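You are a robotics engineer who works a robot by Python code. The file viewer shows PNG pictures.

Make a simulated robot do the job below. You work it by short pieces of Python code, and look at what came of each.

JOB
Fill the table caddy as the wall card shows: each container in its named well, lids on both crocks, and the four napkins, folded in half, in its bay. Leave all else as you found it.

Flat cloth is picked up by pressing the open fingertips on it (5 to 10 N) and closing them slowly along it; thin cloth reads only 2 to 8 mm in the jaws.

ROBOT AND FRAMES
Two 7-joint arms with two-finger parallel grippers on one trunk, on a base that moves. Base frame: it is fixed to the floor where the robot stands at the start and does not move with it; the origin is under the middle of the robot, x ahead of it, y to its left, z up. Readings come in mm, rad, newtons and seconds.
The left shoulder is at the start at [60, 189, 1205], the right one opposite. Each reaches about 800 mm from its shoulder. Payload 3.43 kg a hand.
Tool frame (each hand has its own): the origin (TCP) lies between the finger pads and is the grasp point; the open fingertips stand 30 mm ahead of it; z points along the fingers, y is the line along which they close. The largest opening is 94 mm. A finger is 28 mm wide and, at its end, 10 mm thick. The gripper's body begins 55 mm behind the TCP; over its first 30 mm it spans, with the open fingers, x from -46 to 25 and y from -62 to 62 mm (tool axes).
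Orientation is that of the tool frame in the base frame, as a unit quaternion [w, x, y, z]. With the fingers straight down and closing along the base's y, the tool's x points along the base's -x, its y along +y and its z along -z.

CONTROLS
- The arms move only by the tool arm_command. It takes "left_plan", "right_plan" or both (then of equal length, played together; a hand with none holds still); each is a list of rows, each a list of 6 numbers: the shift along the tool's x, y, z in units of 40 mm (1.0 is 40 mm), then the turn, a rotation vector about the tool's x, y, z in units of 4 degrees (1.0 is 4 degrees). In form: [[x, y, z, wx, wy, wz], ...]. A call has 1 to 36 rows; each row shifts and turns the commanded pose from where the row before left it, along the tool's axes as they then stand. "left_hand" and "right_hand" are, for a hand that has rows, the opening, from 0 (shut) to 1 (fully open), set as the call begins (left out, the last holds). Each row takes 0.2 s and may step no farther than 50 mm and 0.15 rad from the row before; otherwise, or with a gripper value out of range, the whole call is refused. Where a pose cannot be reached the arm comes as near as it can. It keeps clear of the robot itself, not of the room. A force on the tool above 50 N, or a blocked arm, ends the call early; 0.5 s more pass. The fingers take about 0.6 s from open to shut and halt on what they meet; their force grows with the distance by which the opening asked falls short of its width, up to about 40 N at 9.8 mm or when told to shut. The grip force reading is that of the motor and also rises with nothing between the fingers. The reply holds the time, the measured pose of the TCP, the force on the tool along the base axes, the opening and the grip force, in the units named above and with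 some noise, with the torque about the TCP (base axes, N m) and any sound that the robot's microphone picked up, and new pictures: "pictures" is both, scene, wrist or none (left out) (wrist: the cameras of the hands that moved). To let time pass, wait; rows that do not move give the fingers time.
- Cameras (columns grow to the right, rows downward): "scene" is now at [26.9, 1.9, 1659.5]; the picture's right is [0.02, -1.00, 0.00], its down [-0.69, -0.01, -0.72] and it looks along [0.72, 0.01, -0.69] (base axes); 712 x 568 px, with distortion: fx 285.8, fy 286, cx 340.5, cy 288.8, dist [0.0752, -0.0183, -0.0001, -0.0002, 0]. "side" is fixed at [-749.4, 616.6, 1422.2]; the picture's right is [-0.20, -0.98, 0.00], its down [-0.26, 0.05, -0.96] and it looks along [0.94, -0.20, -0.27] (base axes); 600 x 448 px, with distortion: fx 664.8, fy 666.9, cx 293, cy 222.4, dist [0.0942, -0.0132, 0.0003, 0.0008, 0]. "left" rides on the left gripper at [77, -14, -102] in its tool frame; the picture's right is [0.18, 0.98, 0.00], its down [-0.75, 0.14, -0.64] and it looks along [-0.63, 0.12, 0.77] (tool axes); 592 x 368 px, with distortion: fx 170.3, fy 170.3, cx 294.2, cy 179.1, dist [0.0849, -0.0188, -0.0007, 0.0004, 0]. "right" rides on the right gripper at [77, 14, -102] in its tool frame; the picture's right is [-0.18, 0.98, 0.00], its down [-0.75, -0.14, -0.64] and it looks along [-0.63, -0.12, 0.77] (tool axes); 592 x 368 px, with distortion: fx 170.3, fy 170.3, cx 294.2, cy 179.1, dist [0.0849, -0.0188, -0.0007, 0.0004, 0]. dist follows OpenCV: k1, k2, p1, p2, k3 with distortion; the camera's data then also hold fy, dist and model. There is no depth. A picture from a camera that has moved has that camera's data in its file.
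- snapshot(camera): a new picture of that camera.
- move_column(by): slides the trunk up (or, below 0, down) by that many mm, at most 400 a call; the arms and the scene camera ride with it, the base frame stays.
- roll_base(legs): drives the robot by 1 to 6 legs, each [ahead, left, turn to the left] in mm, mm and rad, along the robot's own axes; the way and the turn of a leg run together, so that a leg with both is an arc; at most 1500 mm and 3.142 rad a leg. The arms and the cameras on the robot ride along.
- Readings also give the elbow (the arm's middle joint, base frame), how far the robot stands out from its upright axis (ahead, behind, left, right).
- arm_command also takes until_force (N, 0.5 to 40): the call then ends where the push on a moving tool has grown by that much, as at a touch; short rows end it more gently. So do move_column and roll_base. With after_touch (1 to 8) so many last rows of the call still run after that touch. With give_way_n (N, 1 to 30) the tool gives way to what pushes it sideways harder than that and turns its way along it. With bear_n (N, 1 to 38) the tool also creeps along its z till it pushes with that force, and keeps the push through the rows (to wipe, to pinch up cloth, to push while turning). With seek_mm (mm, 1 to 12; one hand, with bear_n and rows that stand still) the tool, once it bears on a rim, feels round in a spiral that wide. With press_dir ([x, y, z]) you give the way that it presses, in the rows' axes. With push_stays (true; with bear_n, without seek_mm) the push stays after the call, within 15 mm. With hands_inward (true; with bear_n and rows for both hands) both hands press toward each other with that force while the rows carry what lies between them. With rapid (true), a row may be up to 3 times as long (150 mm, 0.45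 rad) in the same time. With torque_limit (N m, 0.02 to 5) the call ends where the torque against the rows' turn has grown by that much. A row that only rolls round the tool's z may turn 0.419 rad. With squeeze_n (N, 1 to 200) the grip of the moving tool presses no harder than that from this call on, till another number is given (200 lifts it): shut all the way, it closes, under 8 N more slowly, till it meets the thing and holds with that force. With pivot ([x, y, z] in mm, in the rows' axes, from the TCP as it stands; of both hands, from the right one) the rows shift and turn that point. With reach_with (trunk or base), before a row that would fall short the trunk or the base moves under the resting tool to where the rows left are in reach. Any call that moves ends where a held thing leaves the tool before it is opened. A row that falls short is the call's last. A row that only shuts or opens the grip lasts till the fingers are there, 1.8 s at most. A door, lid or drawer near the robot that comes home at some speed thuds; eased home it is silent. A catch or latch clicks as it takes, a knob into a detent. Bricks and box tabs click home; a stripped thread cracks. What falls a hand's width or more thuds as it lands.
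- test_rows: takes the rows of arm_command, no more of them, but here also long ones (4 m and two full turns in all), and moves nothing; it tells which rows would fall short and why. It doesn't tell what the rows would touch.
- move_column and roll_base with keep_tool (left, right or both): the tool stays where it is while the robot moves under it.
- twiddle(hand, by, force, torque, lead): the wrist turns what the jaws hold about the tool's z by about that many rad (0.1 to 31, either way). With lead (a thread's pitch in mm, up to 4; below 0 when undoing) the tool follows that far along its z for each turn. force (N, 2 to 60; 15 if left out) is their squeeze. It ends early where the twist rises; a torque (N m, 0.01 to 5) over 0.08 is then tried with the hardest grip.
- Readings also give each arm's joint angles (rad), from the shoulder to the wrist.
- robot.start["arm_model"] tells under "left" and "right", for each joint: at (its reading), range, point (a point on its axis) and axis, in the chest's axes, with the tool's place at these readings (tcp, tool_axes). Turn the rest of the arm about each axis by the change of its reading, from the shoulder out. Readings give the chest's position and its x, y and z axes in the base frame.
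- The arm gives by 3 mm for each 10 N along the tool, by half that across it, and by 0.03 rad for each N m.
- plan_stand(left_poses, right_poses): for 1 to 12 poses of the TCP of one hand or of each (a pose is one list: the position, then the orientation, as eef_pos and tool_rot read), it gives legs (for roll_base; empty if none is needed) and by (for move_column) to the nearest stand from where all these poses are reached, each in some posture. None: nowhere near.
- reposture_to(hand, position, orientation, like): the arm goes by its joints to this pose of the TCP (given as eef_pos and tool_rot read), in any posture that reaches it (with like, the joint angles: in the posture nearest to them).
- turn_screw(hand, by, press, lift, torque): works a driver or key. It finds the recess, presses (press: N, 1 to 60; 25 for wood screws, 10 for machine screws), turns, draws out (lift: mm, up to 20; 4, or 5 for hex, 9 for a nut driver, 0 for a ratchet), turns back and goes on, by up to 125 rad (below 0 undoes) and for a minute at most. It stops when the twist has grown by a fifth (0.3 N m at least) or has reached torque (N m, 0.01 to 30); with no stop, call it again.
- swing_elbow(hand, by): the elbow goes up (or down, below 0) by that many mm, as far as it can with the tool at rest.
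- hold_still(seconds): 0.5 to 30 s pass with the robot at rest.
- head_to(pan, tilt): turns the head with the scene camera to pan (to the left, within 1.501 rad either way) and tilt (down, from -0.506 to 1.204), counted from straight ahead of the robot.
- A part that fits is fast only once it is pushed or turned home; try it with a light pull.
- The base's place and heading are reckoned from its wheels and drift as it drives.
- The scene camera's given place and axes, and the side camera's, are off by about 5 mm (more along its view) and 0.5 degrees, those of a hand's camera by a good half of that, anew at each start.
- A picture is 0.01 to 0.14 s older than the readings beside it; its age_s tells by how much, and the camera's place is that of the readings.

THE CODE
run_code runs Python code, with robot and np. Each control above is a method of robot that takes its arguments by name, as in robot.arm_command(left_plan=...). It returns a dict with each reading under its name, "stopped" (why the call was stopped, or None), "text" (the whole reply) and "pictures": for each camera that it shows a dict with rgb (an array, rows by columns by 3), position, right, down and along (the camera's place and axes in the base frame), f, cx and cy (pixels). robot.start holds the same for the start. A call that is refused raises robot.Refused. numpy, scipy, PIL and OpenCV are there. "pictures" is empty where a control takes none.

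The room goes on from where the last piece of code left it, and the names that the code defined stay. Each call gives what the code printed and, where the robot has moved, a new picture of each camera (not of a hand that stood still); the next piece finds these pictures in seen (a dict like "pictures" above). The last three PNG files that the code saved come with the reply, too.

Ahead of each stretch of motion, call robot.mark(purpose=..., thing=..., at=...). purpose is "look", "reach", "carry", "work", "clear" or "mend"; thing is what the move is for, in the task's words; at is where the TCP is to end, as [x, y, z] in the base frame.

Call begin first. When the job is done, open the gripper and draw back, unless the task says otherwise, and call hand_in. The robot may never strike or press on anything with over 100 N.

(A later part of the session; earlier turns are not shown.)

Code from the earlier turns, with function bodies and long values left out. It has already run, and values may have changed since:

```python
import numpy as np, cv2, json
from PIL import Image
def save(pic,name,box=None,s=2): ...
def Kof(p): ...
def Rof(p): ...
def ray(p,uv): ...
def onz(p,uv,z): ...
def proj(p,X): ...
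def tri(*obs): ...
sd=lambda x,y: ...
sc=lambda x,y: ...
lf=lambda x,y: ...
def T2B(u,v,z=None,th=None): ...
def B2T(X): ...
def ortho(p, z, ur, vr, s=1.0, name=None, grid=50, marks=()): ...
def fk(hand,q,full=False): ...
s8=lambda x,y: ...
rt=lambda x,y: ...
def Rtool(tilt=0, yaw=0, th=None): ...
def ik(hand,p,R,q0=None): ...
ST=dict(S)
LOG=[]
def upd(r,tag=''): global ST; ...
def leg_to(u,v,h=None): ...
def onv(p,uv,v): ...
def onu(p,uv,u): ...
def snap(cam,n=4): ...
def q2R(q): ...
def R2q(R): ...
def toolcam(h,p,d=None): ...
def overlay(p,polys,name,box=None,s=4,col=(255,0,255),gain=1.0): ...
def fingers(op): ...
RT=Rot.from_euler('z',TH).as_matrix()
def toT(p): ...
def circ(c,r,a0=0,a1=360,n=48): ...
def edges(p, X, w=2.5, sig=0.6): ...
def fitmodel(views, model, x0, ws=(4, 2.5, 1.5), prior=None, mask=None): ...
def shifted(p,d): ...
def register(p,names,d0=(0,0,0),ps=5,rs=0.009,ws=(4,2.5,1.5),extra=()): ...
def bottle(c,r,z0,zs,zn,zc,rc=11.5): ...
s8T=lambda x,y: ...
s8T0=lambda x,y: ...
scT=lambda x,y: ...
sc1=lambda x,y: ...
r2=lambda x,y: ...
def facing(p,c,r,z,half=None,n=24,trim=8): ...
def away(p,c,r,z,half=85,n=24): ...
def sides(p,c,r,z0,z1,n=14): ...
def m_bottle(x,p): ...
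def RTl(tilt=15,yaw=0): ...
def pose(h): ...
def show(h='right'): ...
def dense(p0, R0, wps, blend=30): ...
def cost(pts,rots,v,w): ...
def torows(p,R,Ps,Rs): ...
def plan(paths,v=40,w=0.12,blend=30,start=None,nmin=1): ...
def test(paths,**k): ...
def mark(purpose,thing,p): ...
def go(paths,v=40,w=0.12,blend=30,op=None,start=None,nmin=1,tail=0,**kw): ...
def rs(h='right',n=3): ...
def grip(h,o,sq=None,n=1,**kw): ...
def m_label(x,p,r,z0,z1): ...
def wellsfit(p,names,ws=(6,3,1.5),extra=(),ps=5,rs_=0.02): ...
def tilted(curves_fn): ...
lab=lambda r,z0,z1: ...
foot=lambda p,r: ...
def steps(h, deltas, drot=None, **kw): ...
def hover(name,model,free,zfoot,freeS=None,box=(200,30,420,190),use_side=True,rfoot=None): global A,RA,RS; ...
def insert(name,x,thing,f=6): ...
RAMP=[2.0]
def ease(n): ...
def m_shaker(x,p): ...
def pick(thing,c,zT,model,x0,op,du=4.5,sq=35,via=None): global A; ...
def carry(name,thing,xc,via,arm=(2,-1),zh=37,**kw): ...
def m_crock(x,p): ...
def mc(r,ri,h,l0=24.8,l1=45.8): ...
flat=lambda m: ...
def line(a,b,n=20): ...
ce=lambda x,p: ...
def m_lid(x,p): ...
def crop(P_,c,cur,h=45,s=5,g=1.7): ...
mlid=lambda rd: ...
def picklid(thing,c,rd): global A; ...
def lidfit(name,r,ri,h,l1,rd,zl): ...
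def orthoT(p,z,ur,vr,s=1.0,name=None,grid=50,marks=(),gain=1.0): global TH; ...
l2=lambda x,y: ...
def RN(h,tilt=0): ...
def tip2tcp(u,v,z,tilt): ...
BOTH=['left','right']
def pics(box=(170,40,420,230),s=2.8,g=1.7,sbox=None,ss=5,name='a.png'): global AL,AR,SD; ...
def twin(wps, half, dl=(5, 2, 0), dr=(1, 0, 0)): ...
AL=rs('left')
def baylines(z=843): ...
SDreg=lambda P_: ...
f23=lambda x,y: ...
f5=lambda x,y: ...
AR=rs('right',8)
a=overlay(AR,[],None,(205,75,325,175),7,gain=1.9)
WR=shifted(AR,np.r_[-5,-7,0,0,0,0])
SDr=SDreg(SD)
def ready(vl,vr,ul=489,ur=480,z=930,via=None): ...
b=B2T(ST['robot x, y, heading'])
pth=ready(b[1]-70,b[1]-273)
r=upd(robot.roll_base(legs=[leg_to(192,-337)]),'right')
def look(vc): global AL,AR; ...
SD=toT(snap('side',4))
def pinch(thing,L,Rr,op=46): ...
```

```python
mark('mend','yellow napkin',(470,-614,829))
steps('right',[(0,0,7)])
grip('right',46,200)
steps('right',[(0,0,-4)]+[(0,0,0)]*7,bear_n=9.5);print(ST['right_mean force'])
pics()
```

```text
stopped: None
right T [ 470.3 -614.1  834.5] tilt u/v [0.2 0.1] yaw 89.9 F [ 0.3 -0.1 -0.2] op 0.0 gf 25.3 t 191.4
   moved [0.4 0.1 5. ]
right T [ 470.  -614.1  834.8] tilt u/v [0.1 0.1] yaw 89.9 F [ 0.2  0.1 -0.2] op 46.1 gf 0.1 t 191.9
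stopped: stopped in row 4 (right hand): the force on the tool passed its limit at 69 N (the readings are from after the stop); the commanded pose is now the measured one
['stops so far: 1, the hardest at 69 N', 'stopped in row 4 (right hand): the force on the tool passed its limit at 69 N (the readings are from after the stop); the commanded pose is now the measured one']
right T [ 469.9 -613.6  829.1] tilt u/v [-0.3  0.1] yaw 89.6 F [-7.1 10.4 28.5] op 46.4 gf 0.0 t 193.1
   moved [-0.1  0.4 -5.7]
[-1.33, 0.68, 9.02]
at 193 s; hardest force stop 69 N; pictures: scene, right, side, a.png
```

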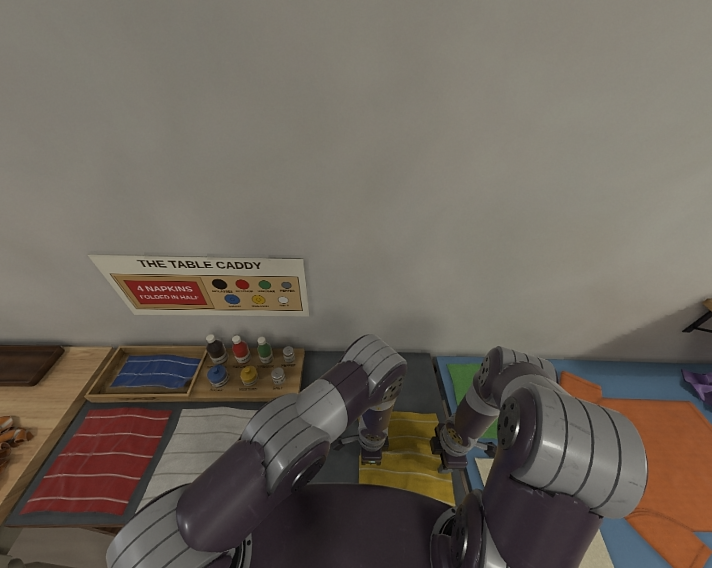

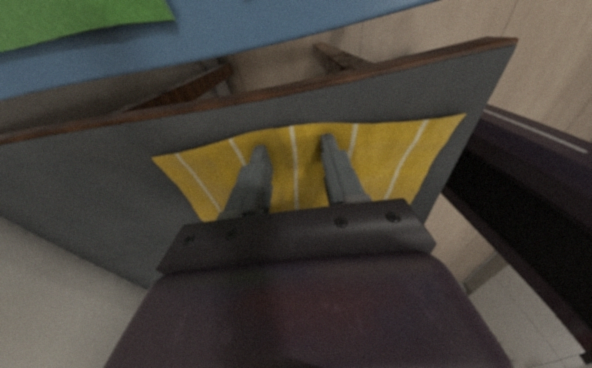

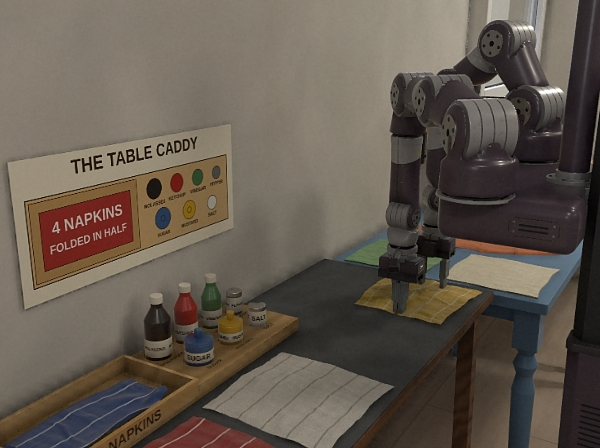

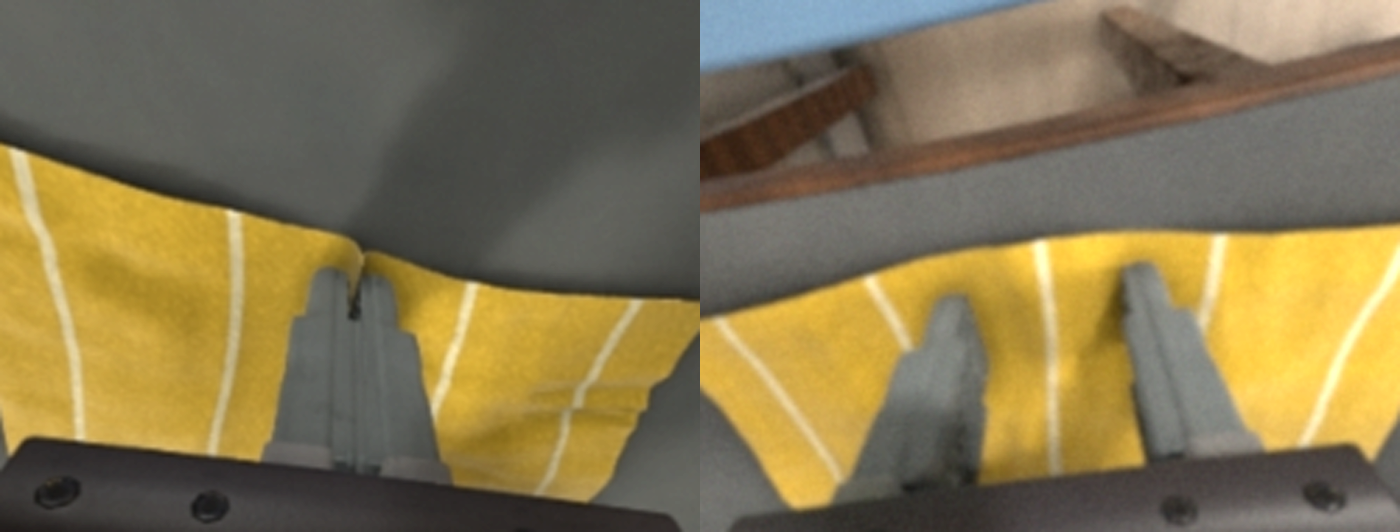

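```python
for t,r in LOG[-12:]:
    if 'right_joint angles' in r: print(t,r['t'],r['right_joint angles'],r['right_ft_force'],r.get('right_mean force'),r['right_eef_pos'][2],r['chest position'],r['left_ft_force'])
r=upd(robot.hold_still(seconds=0.5));show('left');show('right');print(r.get('left_mean force'),r.get('right_mean force'),r['right_torque'])
```

```text
go 169.5 [-0.555, 0.73, 0.841, 0.906, -0.827, 0.349, -0.269] [0.3, 0.7, 0.1] None 915.7 [29.6, 239.0, 1206.0] [0.7, -0.3, -0.1]
go 172.1 [-0.621, 0.719, 1.089, 0.81, -0.979, 0.298, -0.028] [0.1, 0.6, 0.1] None 850.4 [29.3, 238.7, 1206.0] [0.5, -0.3, 0.6]
grip 172.7 [-0.621, 0.721, 1.086, 0.813, -0.976, 0.3, -0.031] [-0.1, 0.5, 0.1] [0.08, 0.54, 0.07] 850.3 [29.3, 238.7, 1206.0] [0.5, -0.1, 0.6]
go 174.8 [-0.632, 0.545, 0.761, 1.311, -0.471, 0.346, -0.499] [0.3, 0.5, -0.1] None 934.4 [29.1, 238.7, 1205.8] [0.4, -0.1, 0.6]
go 178.9 [0.36, 0.415, 1.438, 1.29, -1.021, 0.0, -0.909] [0.4, 0.1, -0.1] None 928.5 [31.0, 236.5, 1337.2] [0.3, -0.2, 0.0]
right 182.3 [0.361, 0.415, 1.436, 1.292, -1.021, 0.0, -0.909] [0.2, 0.1, -0.3] None 928.3 [371.5, -92.8, 1336.8] [0.4, 0.0, 0.3]
go 184.8 [0.365, 0.51, 1.506, 1.122, -1.03, 0.002, -0.92] [0.2, 0.0, -0.2] None 834.2 [370.9, -92.2, 1271.3] [0.2, -0.4, 0.3]
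steps 186.4 [0.377, 0.55, 1.48, 1.11, -1.037, 0.003, -0.925] [0.7, 0.7, 5.0] [0.56, 0.43, 4.51] 829.1 [369.8, -92.2, 1271.5] [1.4, 0.5, 3.7]
steps 190.3 [0.38, 0.543, 1.492, 1.107, -1.035, -0.002, -0.925] [0.0, -0.3, 2.6] [-1.33, -0.08, 6.85] 829.5 [369.7, -92.3, 1271.5] [1.1, 0.4, 2.9]
steps 191.4 [0.379, 0.517, 1.494, 1.129, -1.035, -0.002, -0.925] [0.3, 0.1, -0.2] None 834.5 [370.5, -92.3, 1271.2] [0.8, 0.1, 5.0]
grip 191.9 [0.379, 0.517, 1.489, 1.134, -1.035, -0.002, -0.925] [0.1, 0.2, -0.2] [0.22, 0.16, -0.28] 834.8 [370.6, -92.3, 1271.3] [1.2, 0.1, 3.5]
steps 193.1 [0.377, 0.555, 1.471, 1.119, -1.033, 0.0, -0.923] [-12.4, 2.0, 28.5] [-1.33, 0.68, 9.02] 829.1 [369.9, -91.8, 1271.3] [-0.3, -0.2, 0.7]
left T [ 482.5 -410.2  828.2] tilt u/v [0. 0.] yaw -89.9 F [-0.2  0.2  0.3] op 1.9 gf 22.8 t 193.6
right T [ 470.7 -614.6  829.2] tilt u/v [-0.3  0.2] yaw 89.8 F [0.2 0.7 5.4] op 46.1 gf 0.1 t 193.6
[-0.23, 0.06, 0.5] [-0.83, 0.46, 4.51] [-0.06, 0.0, 0.0]
at 194 s; pictures: scene, side
```

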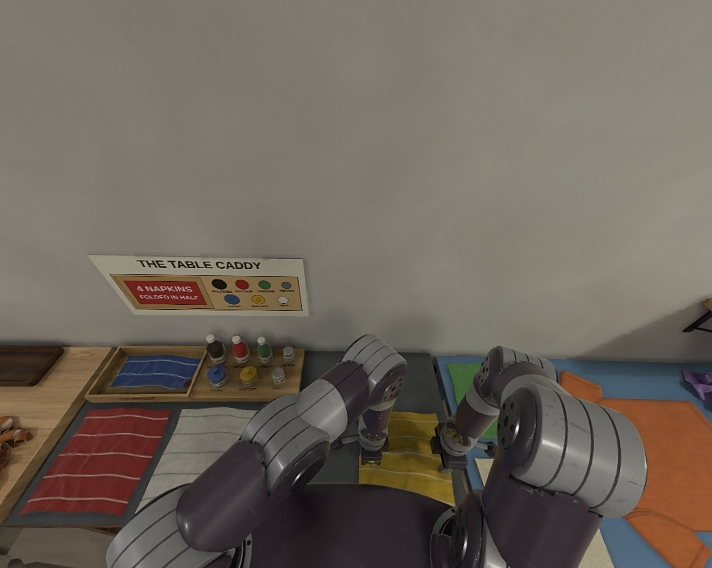

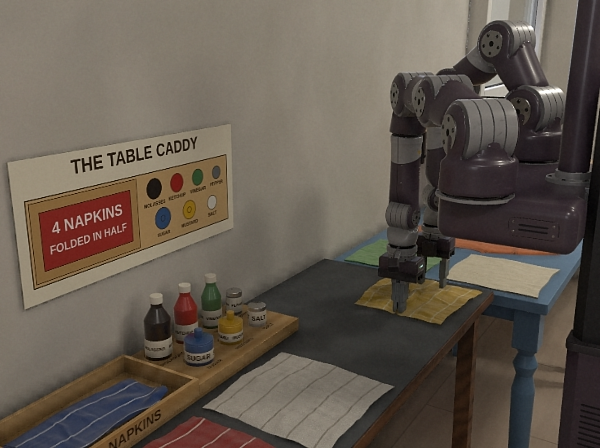

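```python
r=steps('right',[(0,0,0)]*4,bear_n=9);print(ST['right_mean force'])
assert not r['stopped']
r=steps('right',[(0,0,0)]*4,bear_n=9,right_hand=0,squeeze_n=7.5);print(ST['right_mean force'])
pics()
```

```text
stopped: stopped in row 4 (right hand): the force on the tool passed its limit at 72 N (the readings are from after the stop); the commanded pose is now the measured one
['stops so far: 2, the hardest at 72 N', 'stopped in row 4 (right hand): the force on the tool passed its limit at 72 N (the readings are from after the stop); the commanded pose is now the measured one']
right T [ 470.3 -613.8  829.1] tilt u/v [-0.4  0.2] yaw 89.8 F [-1.1  2.8 12.8] op 46.1 gf 0.0 t 195.2
   moved [-0.3  0.8 -0.1]
[-0.45, 0.15, 8.81]
Traceback (most recent call last):
  File "code77", line 3, in <module>
    assert not r['stopped']
           ^^^^^^^^^^^^^^^^
AssertionError
at 195 s; hardest force stop 72 N; pictures: scene, side
```

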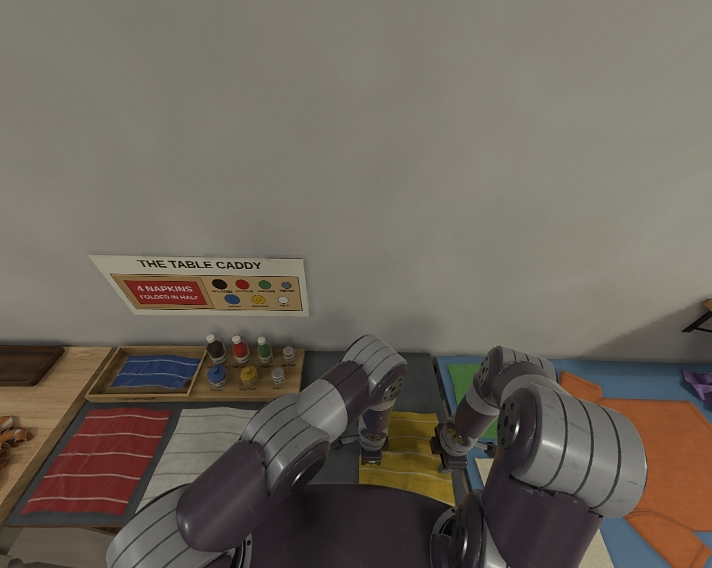

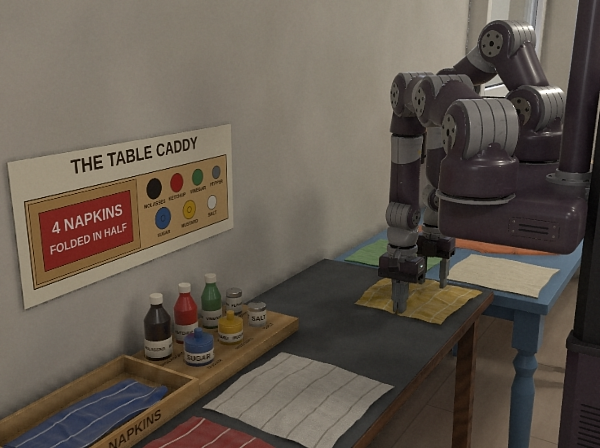

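```python
for i in range(2):
    r=upd(robot.hold_still(seconds=0.5));show('right');print(r.get('right_mean force'),r['right_torque'],r['right_joint angles'])
AR=rs('right',6);AL=rs('left',6)
a=orthoT(AR,799,(340,620),(-660,-500),3.4,gain=1.3);b=overlay(AR,[],None,(210,95,380,215),5,gain=1.3)
Image.fromarray(np.hstack([a,np.pad(b,((0,a.shape[0]-b.shape[0]),(0,0),(0,0)))])).save('a.png')
SD=toT(snap('side',6));overlay(SD,[],'b.png',(345,255,495,335),8,gain=1.5);
```

```text
right T [ 470.  -613.6  829.3] tilt u/v [-0.4  0.2] yaw 89.8 F [ 0.1 -0.2  0.6] op 46.1 gf 0.1 t 196.0
[-0.15, 0.1, 1.47] [-0.02, 0.04, 0.0] [0.377, 0.552, 1.473, 1.122, -1.033, 0.0, -0.923]
right T [ 470.1 -613.6  829.3] tilt u/v [-0.4  0.2] yaw 89.8 F [-0.1 -0.1  0.3] op 46.1 gf 0.1 t 196.5
[0.01, -0.05, 0.53] [-0.02, 0.03, 0.0] [0.377, 0.552, 1.473, 1.122, -1.033, 0.0, -0.923]
at 197 s; pictures: scene, side, a.png, b.png
```

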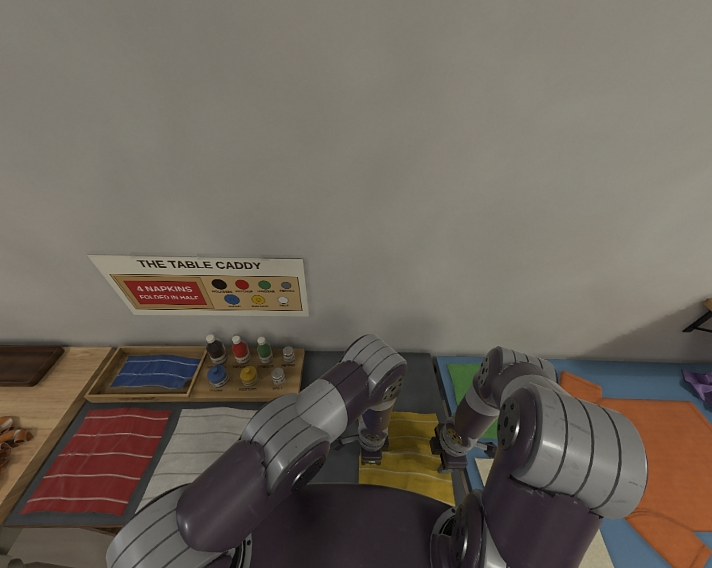

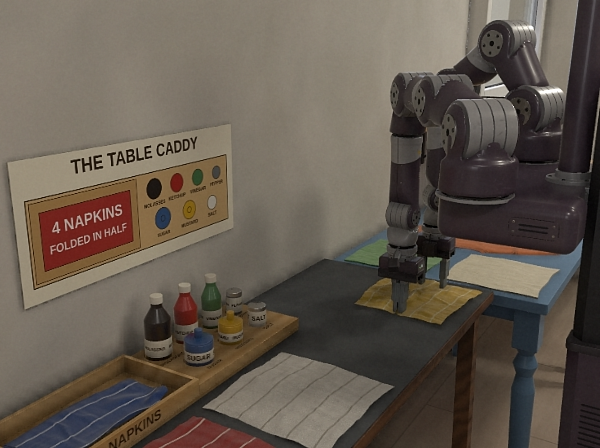

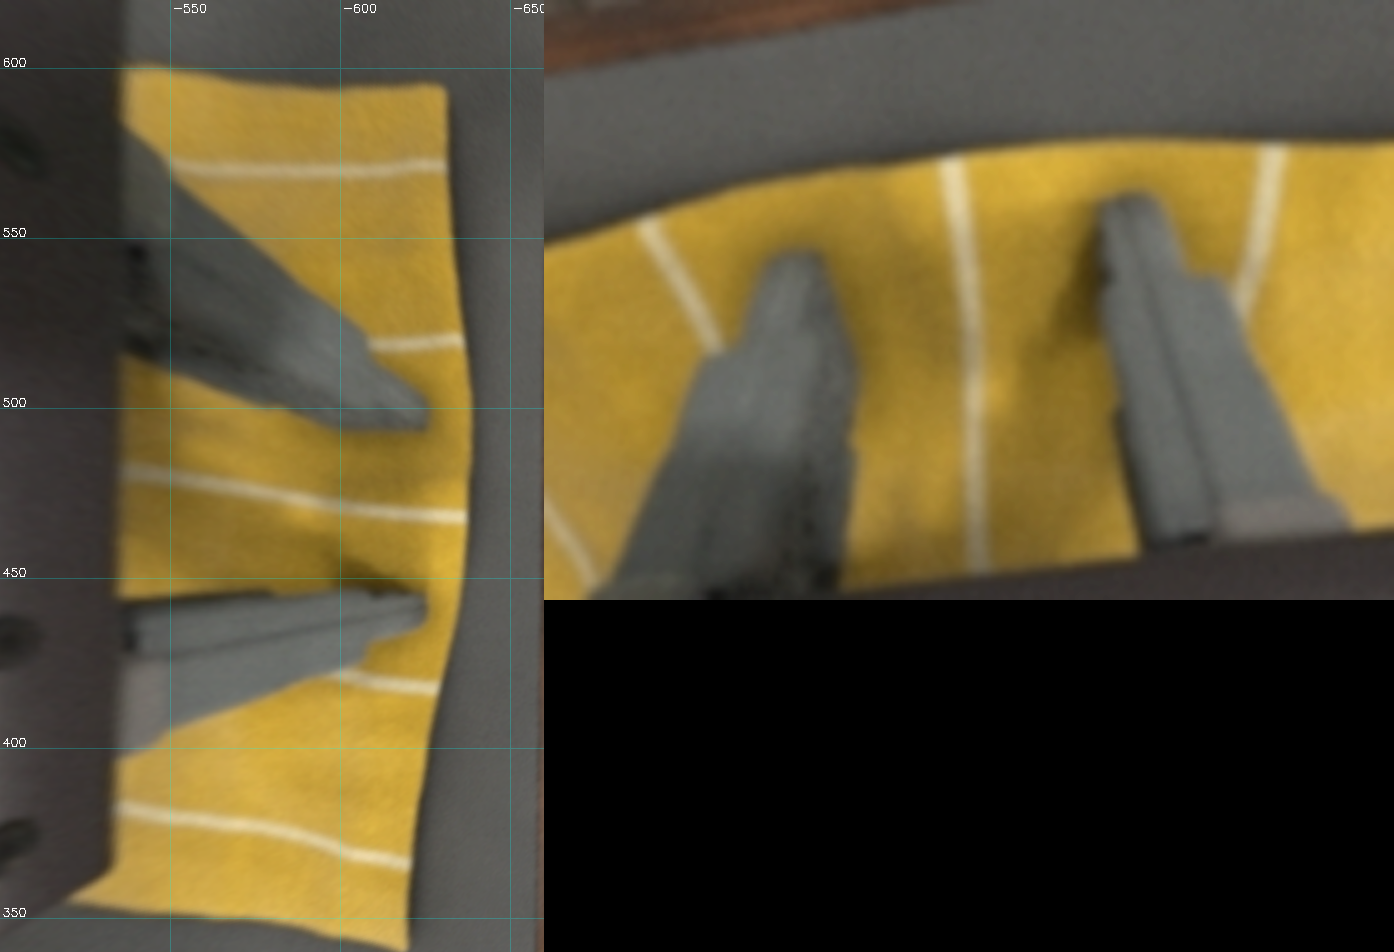

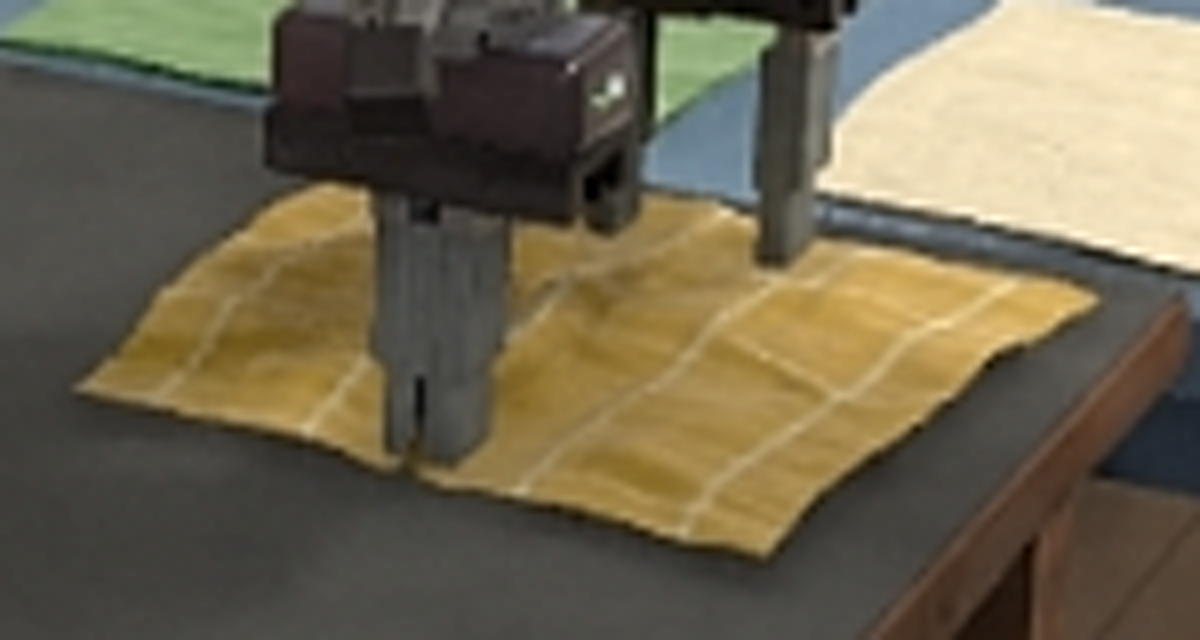

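```python
for t,r in LOG[-30:]:
    if t=='steps' and r.get('right_mean force'): print(r['t'],'L',RT.T@r['left_ft_force'],np.round(RT.T@r['left_torque']*1000),'R',RT.T@r['right_ft_force'],np.round(RT.T@r['right_torque']*1000))
mark('mend','yellow napkin',(469.5,-607,829))
steps('right',[(0,1,2.5),(0,5,0),(0,1,-1)],drot=[(0,-0.006,0)],right_hand=50/94)
r=steps('right',[(0,0,0)]*6,bear_n=6.5);print(ST['right_mean force'],np.round(RT.T@ST['right_torque']*1000))
assert not r['stopped']
r=steps('right',[(0,0,0)]*3,bear_n=6.5,right_hand=0,squeeze_n=7.5);print(ST['right_mean force'])
pics()
```

```text
148.3 L [-0.1 -0.3  0.1] [ 28. -29.   0.] R [ 0.4  0.1 -0.2] [-13.  57.  10.]
150.0 L [-1.4  1.9  9. ] [ 69. -87.  20.] R [3.1 1.4 4.3] [ 31. 112. -10.]
154.7 L [ 0.5  1.5 12.8] [ 83. -73.  20.] R [-0.7  1.5  4.1] [-18. 135.   0.]
186.4 L [ 1.3 -0.7  3.7] [  18. -121.  -30.] R [ 1. -0.  5.] [-12.  85.  10.]
190.3 L [ 1.  -0.5  2.9] [ -1. -28. -20.] R [-0.2 -0.2  2.6] [58. 55. 20.]
193.1 L [-0.4  0.1  0.7] [29. 42.  0.] R [-7.1 10.4 28.5] [  -4.  396. -260.]
195.2 L [-0.  -0.1  1.5] [ 13. -57. -10.] R [-1.1  2.8 12.8] [-89. 108.   0.]
stopped: None
['stops so far: 2, the hardest at 72 N']
right T [ 470.  -606.9  830.4] tilt u/v [0.2 0.2] yaw 89.8 F [ 0.3 -0.2 -0.3] op 50.2 gf 0.0 t 197.4
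   moved [-0.   6.7  1.1]
stopped: stopped in row 6 (right hand): the force on the tool passed its limit at 58 N (the readings are from after the stop); the commanded pose is now the measured one
['stops so far: 3, the hardest at 72 N', 'stopped in row 6 (right hand): the force on the tool passed its limit at 58 N (the readings are from after the stop); the commanded pose is now the measured one']
right T [ 469.4 -606.8  829.2] tilt u/v [-0.2  0.3] yaw 89.6 F [-1.3  3.6 20.7] op 50.2 gf 0.0 t 199.0
   moved [-0.6  0.1 -1.2]
[-0.13, 0.19, 6.35] [ 42. 247. -50.]
Traceback (most recent call last):
  File "code79", line 7, in <module>
    assert not r['stopped']
           ^^^^^^^^^^^^^^^^
AssertionError
at 199 s; hardest force stop 58 N; pictures: scene, right, side
```

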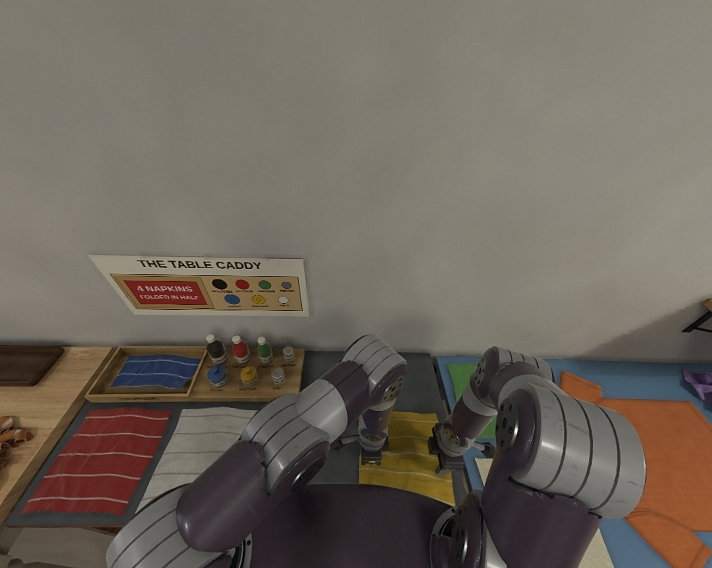

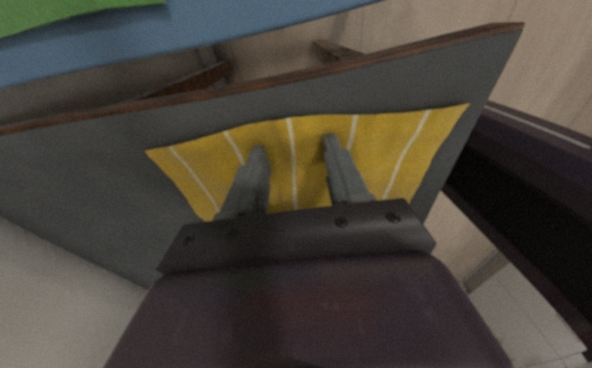

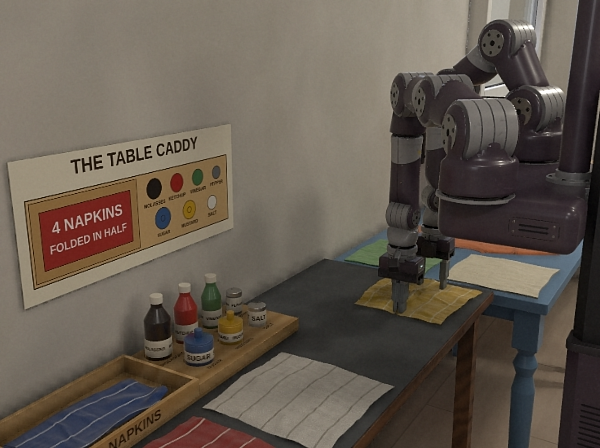

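```python
r=upd(robot.hold_still(seconds=0.5));show('right');f0=r['right_mean force'][2];print(f0)
dz=-max(0,(4.8-f0))*0.3
r=steps('right',[(0,0,dz/2),(0,0,dz/2),(0,0,0),(0,0,0),(0,0,0)]);print(ST['right_mean force'],np.round(RT.T@ST['right_torque']*1000))
```

```text
right T [ 469.9 -606.7  829.3] tilt u/v [-0.4  0.3] yaw 89.7 F [-0.3  0.   0.5] op 50.2 gf 0.3 t 199.6
1.84
stopped: None
['stops so far: 3, the hardest at 72 N']
right T [ 469.7 -606.8  829.3] tilt u/v [-0.4  0.3] yaw 89.7 F [0.6 0.6 4. ] op 50.2 gf 0.0 t 200.9
   moved [-0.3 -0.1  0. ]
[-0.69, 0.8, 3.68] [-48.  65.  10.]
at 201 s; pictures: scene, side
```

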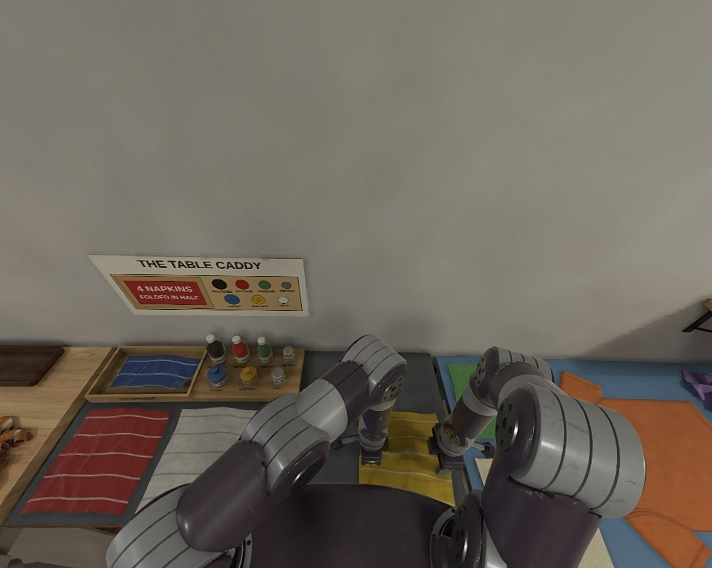

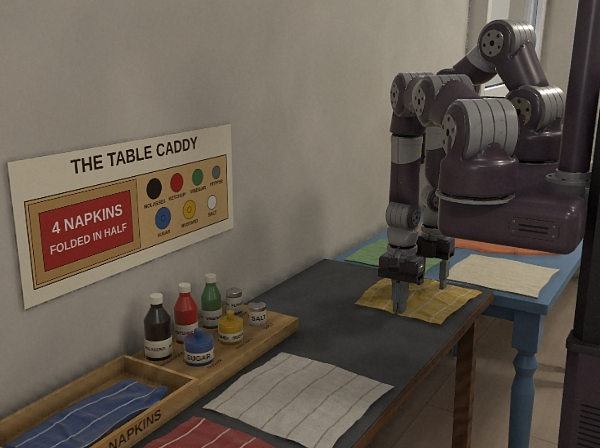

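```python
r=steps('right',[(0,0,-0.4),(0,0,0)],right_hand=0,squeeze_n=7.5)
if not r['stopped'] and ST['right_opening']>6:
    for i in range(3):
        r=upd(robot.hold_still(seconds=1.0));show('right');print(r['right_mean force'],r['stopped'])
        if r['stopped'] or ST['right_opening']<6: break
pics()
```

```text
stopped: None
['stops so far: 3, the hardest at 72 N']
right T [ 469.6 -607.3  829.3] tilt u/v [-0.4  0.4] yaw 89.4 F [-0.4  0.3  2.4] op 0.0 gf 0.0 t 206.2
   moved [-0.1 -0.5  0. ]
at 206 s; pictures: scene, right, side, a.png
```

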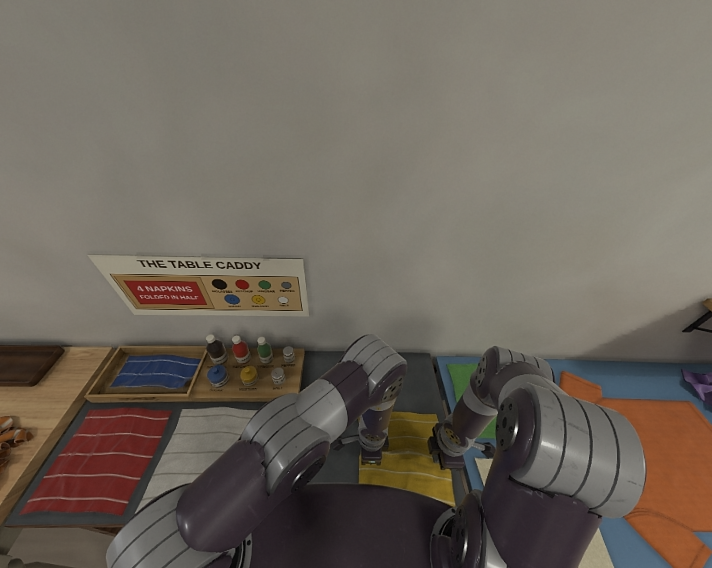

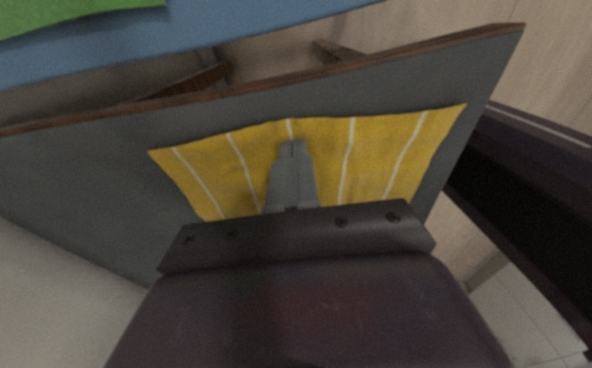

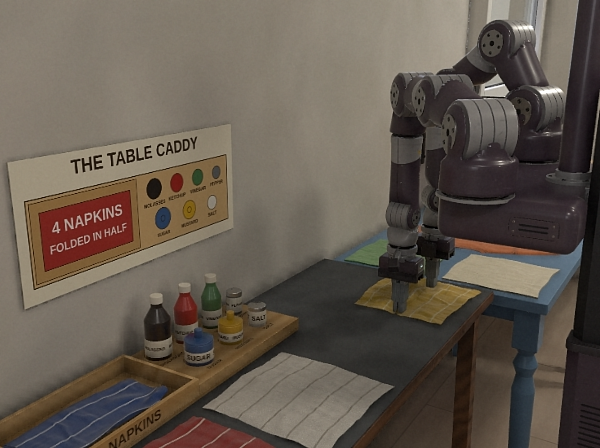

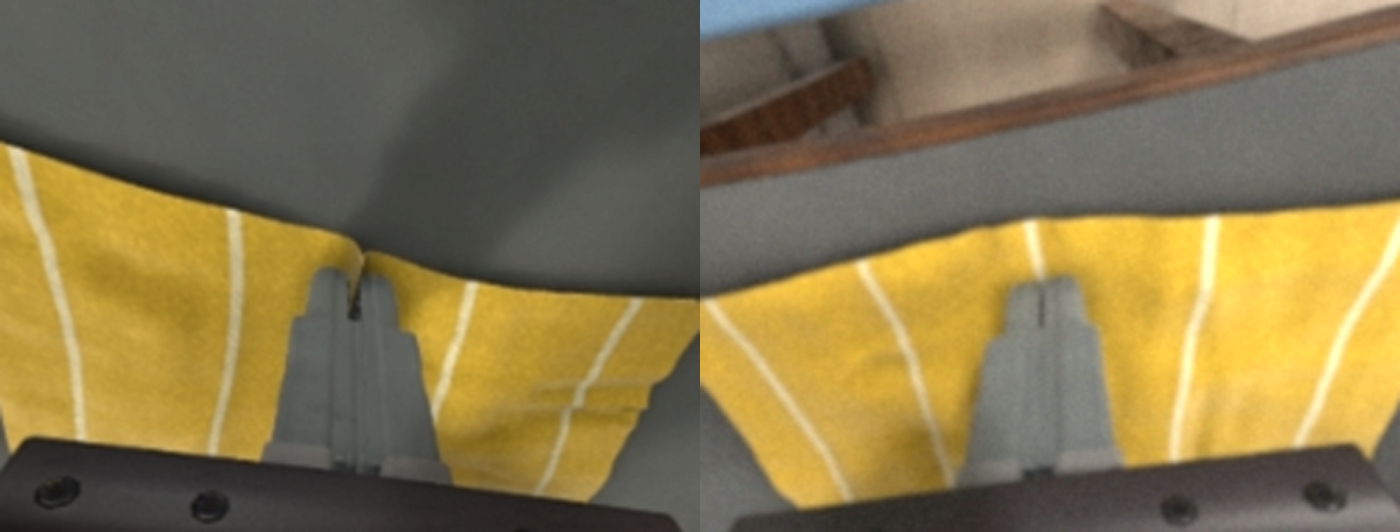

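```python
mark('mend','yellow napkin',(469.5,-610,850))
steps('right',[(0,0,4)])
pl=pose('left')[0]
go({'left':[(pl+[0,-6,62],RN('left'))],'right':[((469.5,-611,853),RN('right'))]},v=14,op={'left':0,'right':64},squeeze_n=200,tail=1)
pics(box=(120,60,480,230),s=2,sbox=(335,235,495,335),ss=8)
```

```text
stopped: None
['stops so far: 3, the hardest at 72 N']
right T [ 469.6 -607.4  832. ] tilt u/v [-0.3  0.4] yaw 89.4 F [ 0.3 -0.1 -0.1] op 0.0 gf 0.0 t 206.8
   moved [ 0.1 -0.1  2.7]
["left joints allow a turn about the tool's z of: [0.0, 0.0]", "right joints allow a turn about the tool's z of: [6.283, -3.84]", 'stops so far: 3, the hardest at 72 N']
left T [ 480.7 -412.9  889.1] tilt u/v [0.5 0.3] yaw -90.0 F [-0.  -0.1  0.1] op 1.9 gf 22.2 t 210.3
   err [-1.3  3.1 -0.6] [ 6. -9.  0.]
right T [ 469.7 -610.4  853.4] tilt u/v [-0.   0.1] yaw 90.0 F [ 0.1 -0.1 -0.2] op 64.3 gf 0.1 t 210.3
   err [0.2 0.6 0.4] [2. 1. 0.]
at 210 s; pictures: scene, right, left, side, a.png, b.png
```

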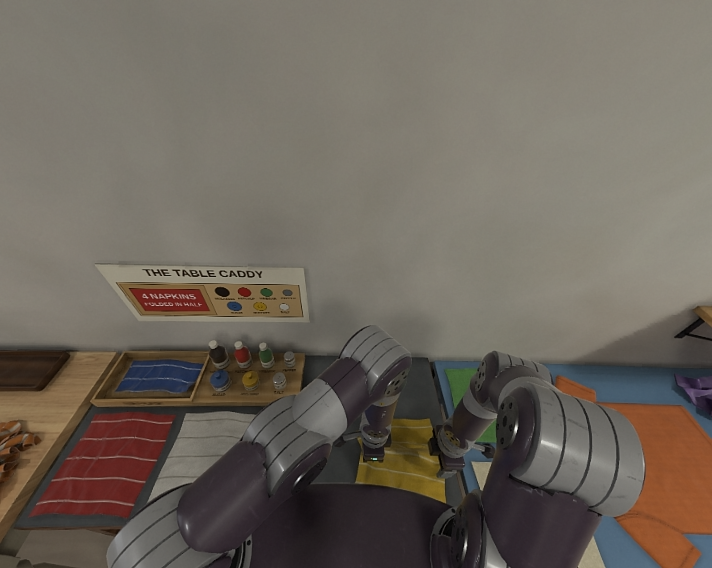

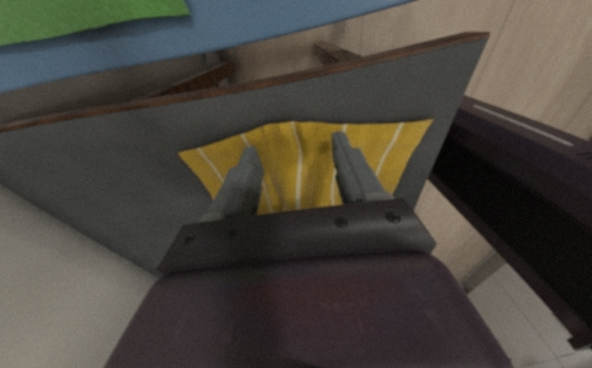

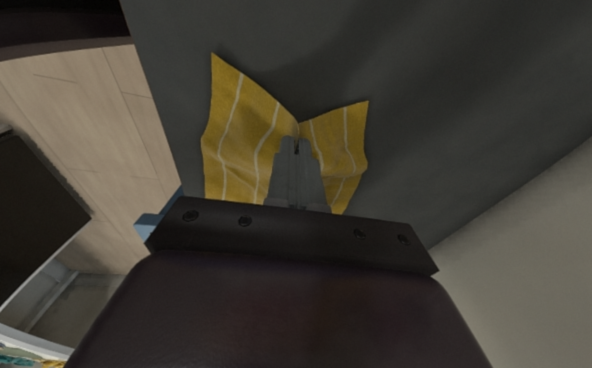

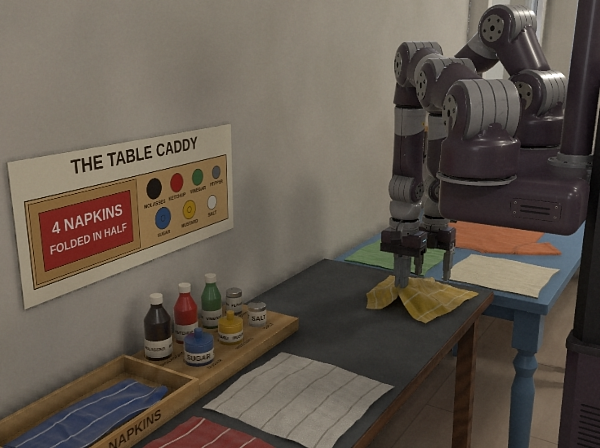

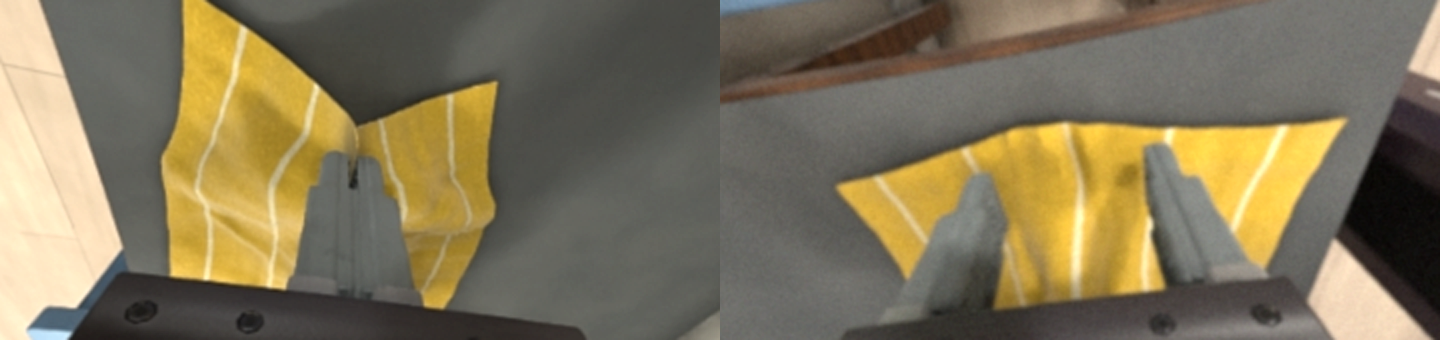

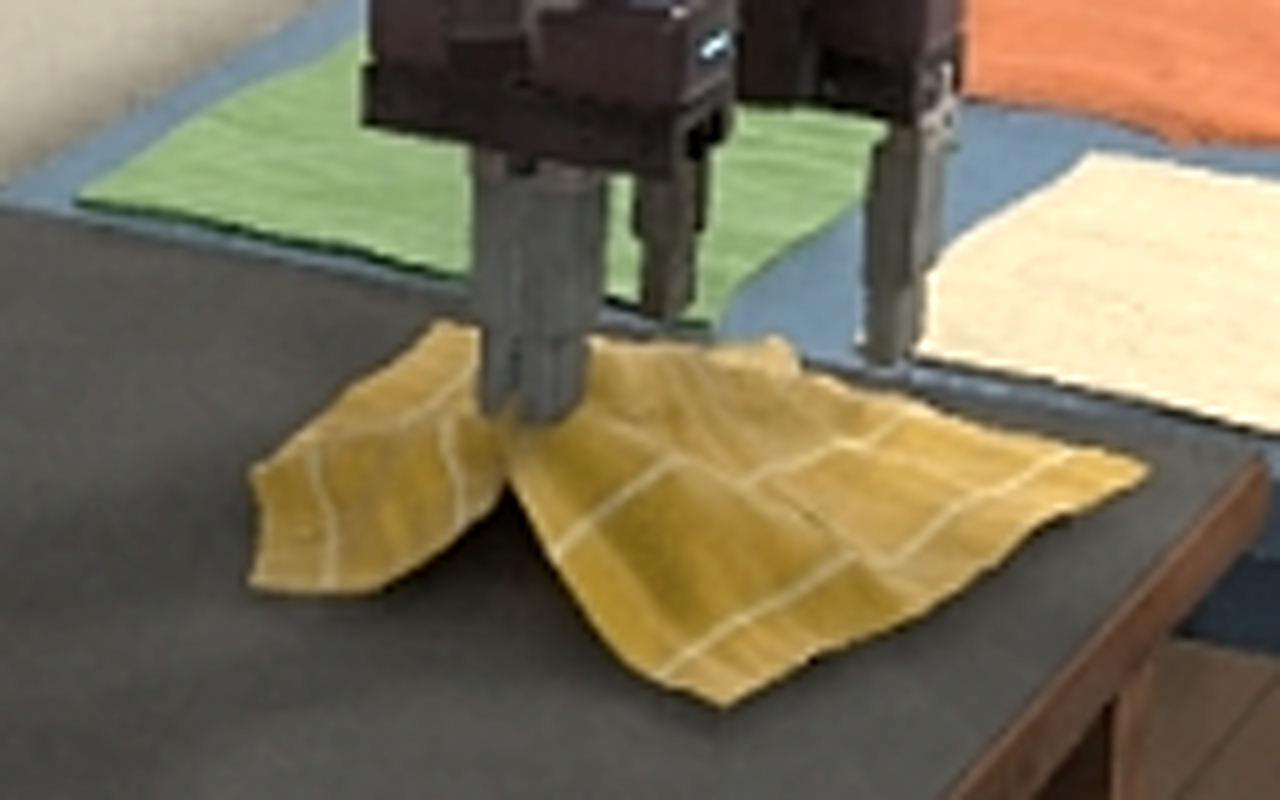

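```python
AR=rs('right',8)
a=orthoT(AR,801,(340,620),(-660,-480),3.2,gain=1.3,marks=[pose('right')[0][:2]]);b=overlay(AR,[],None,(220,100,380,220),5,gain=1.35)
SC=toT(snap('scene',6));c=overlay(SC,[],None,(385,410,465,460),6,gain=1.4)
r_=np.vstack([b,np.pad(c,((0,0),(0,b.shape[1]-c.shape[1]),(0,0)))]);H=max(a.shape[0],r_.shape[0])
Image.fromarray(np.hstack([np.pad(i,((0,H-i.shape[0]),(0,0),(0,0))) for i in(a,r_)])).save('a.png')
print(ST['left_joint angles'],ST['right_joint angles'],ST['chest position'])
```

```text
[-0.855, 1.363, -0.188, 1.955, 2.283, -0.014, -2.983] [0.365, 0.562, 1.518, 1.061, -1.028, -0.002, -0.922] [371.0, -92.2, 1302.7]
at 210 s; pictures: a.png
```

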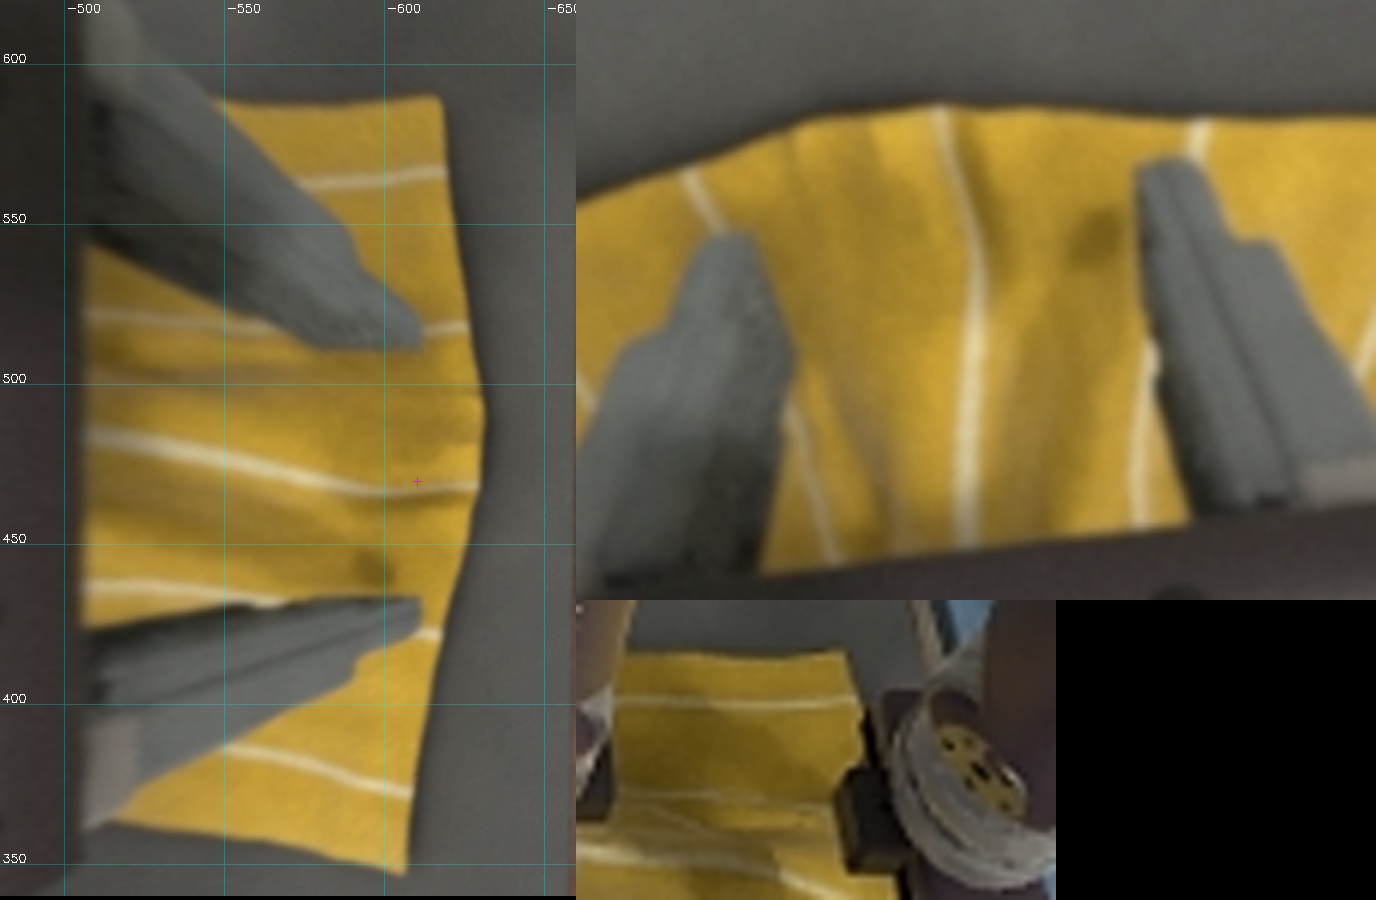

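```python
mark('mend','yellow napkin',(470,-604,829))
go({'right':[((470,-604,831.5),RN('right'))]},v=12,op={'right':52})
r=steps('right',[(0,0,-0.6)]*9,until_force=3)
r=steps('right',[(0,0,-0.8),(0,0,0),(0,0,0),(0,0,0)]);f0=ST['right_mean force'][2];print(f0,np.round(RT.T@ST['right_torque']*1000))
assert not r['stopped']
dz=float(np.clip(-(5.8-f0)*0.3,-1.3,1))
r=steps('right',[(0,0,dz),(0,0,0)],right_hand=0,squeeze_n=7.5)
pics(box=(120,60,480,230),s=2,sbox=(335,235,495,335),ss=8)
```

```text
["right joints allow a turn about the tool's z of: [6.283, -3.84]", 'stops so far: 3, the hardest at 72 N']
right T [ 470.2 -604.8  831.1] tilt u/v [-0.1 -0.3] yaw 90.5 F [ 0.3 -0.3  0. ] op 52.5 gf 0.1 t 211.6
   err [ 0.2 -0.8 -0.4] [-5.  2.  8.]
stopped: stopped in row 5 (right hand): the force on the tool changed by as much as was asked; the commanded pose now lies on the row's line, as far along as the tool got
['stops so far: 3, the hardest at 72 N', "stopped in row 5 (right hand): the force on the tool changed by as much as was asked; the commanded pose now lies on the row's line, as far along as the tool got"]
right T [ 469.6 -603.9  829.4] tilt u/v [-0.2 -0.3] yaw 90.5 F [ 0.3 -0.3  0.3] op 52.5 gf 0.1 t 213.1
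   moved [-0.6  0.9 -1.7]
stopped: None
['stops so far: 3, the hardest at 72 N']
right T [ 469.9 -604.   829.3] tilt u/v [-0.2 -0.3] yaw 90.0 F [ 0.6 -0.3  1.8] op 51.8 gf 0.1 t 214.7
   moved [ 0.3 -0.1 -0.1]
3.42 [-20.  50.  30.]
stopped: stopped in row 1 (right hand): the force on the tool passed its limit at 54 N (the readings are from after the stop); the commanded pose is now the measured one
['stops so far: 4, the hardest at 72 N', 'stopped in row 1 (right hand): the force on the tool passed its limit at 54 N (the readings are from after the stop); the commanded pose is now the measured one']
right T [ 469.3 -603.4  829.4] tilt u/v [-0.5  0. ] yaw 90.0 F [-0.1 -0.2  0.5] op 28.8 gf 0.2 t 216.4
   moved [-0.6  0.7  0.1]
at 216 s; hardest force stop 54 N; pictures: scene, right, side, a.png, b.png
```

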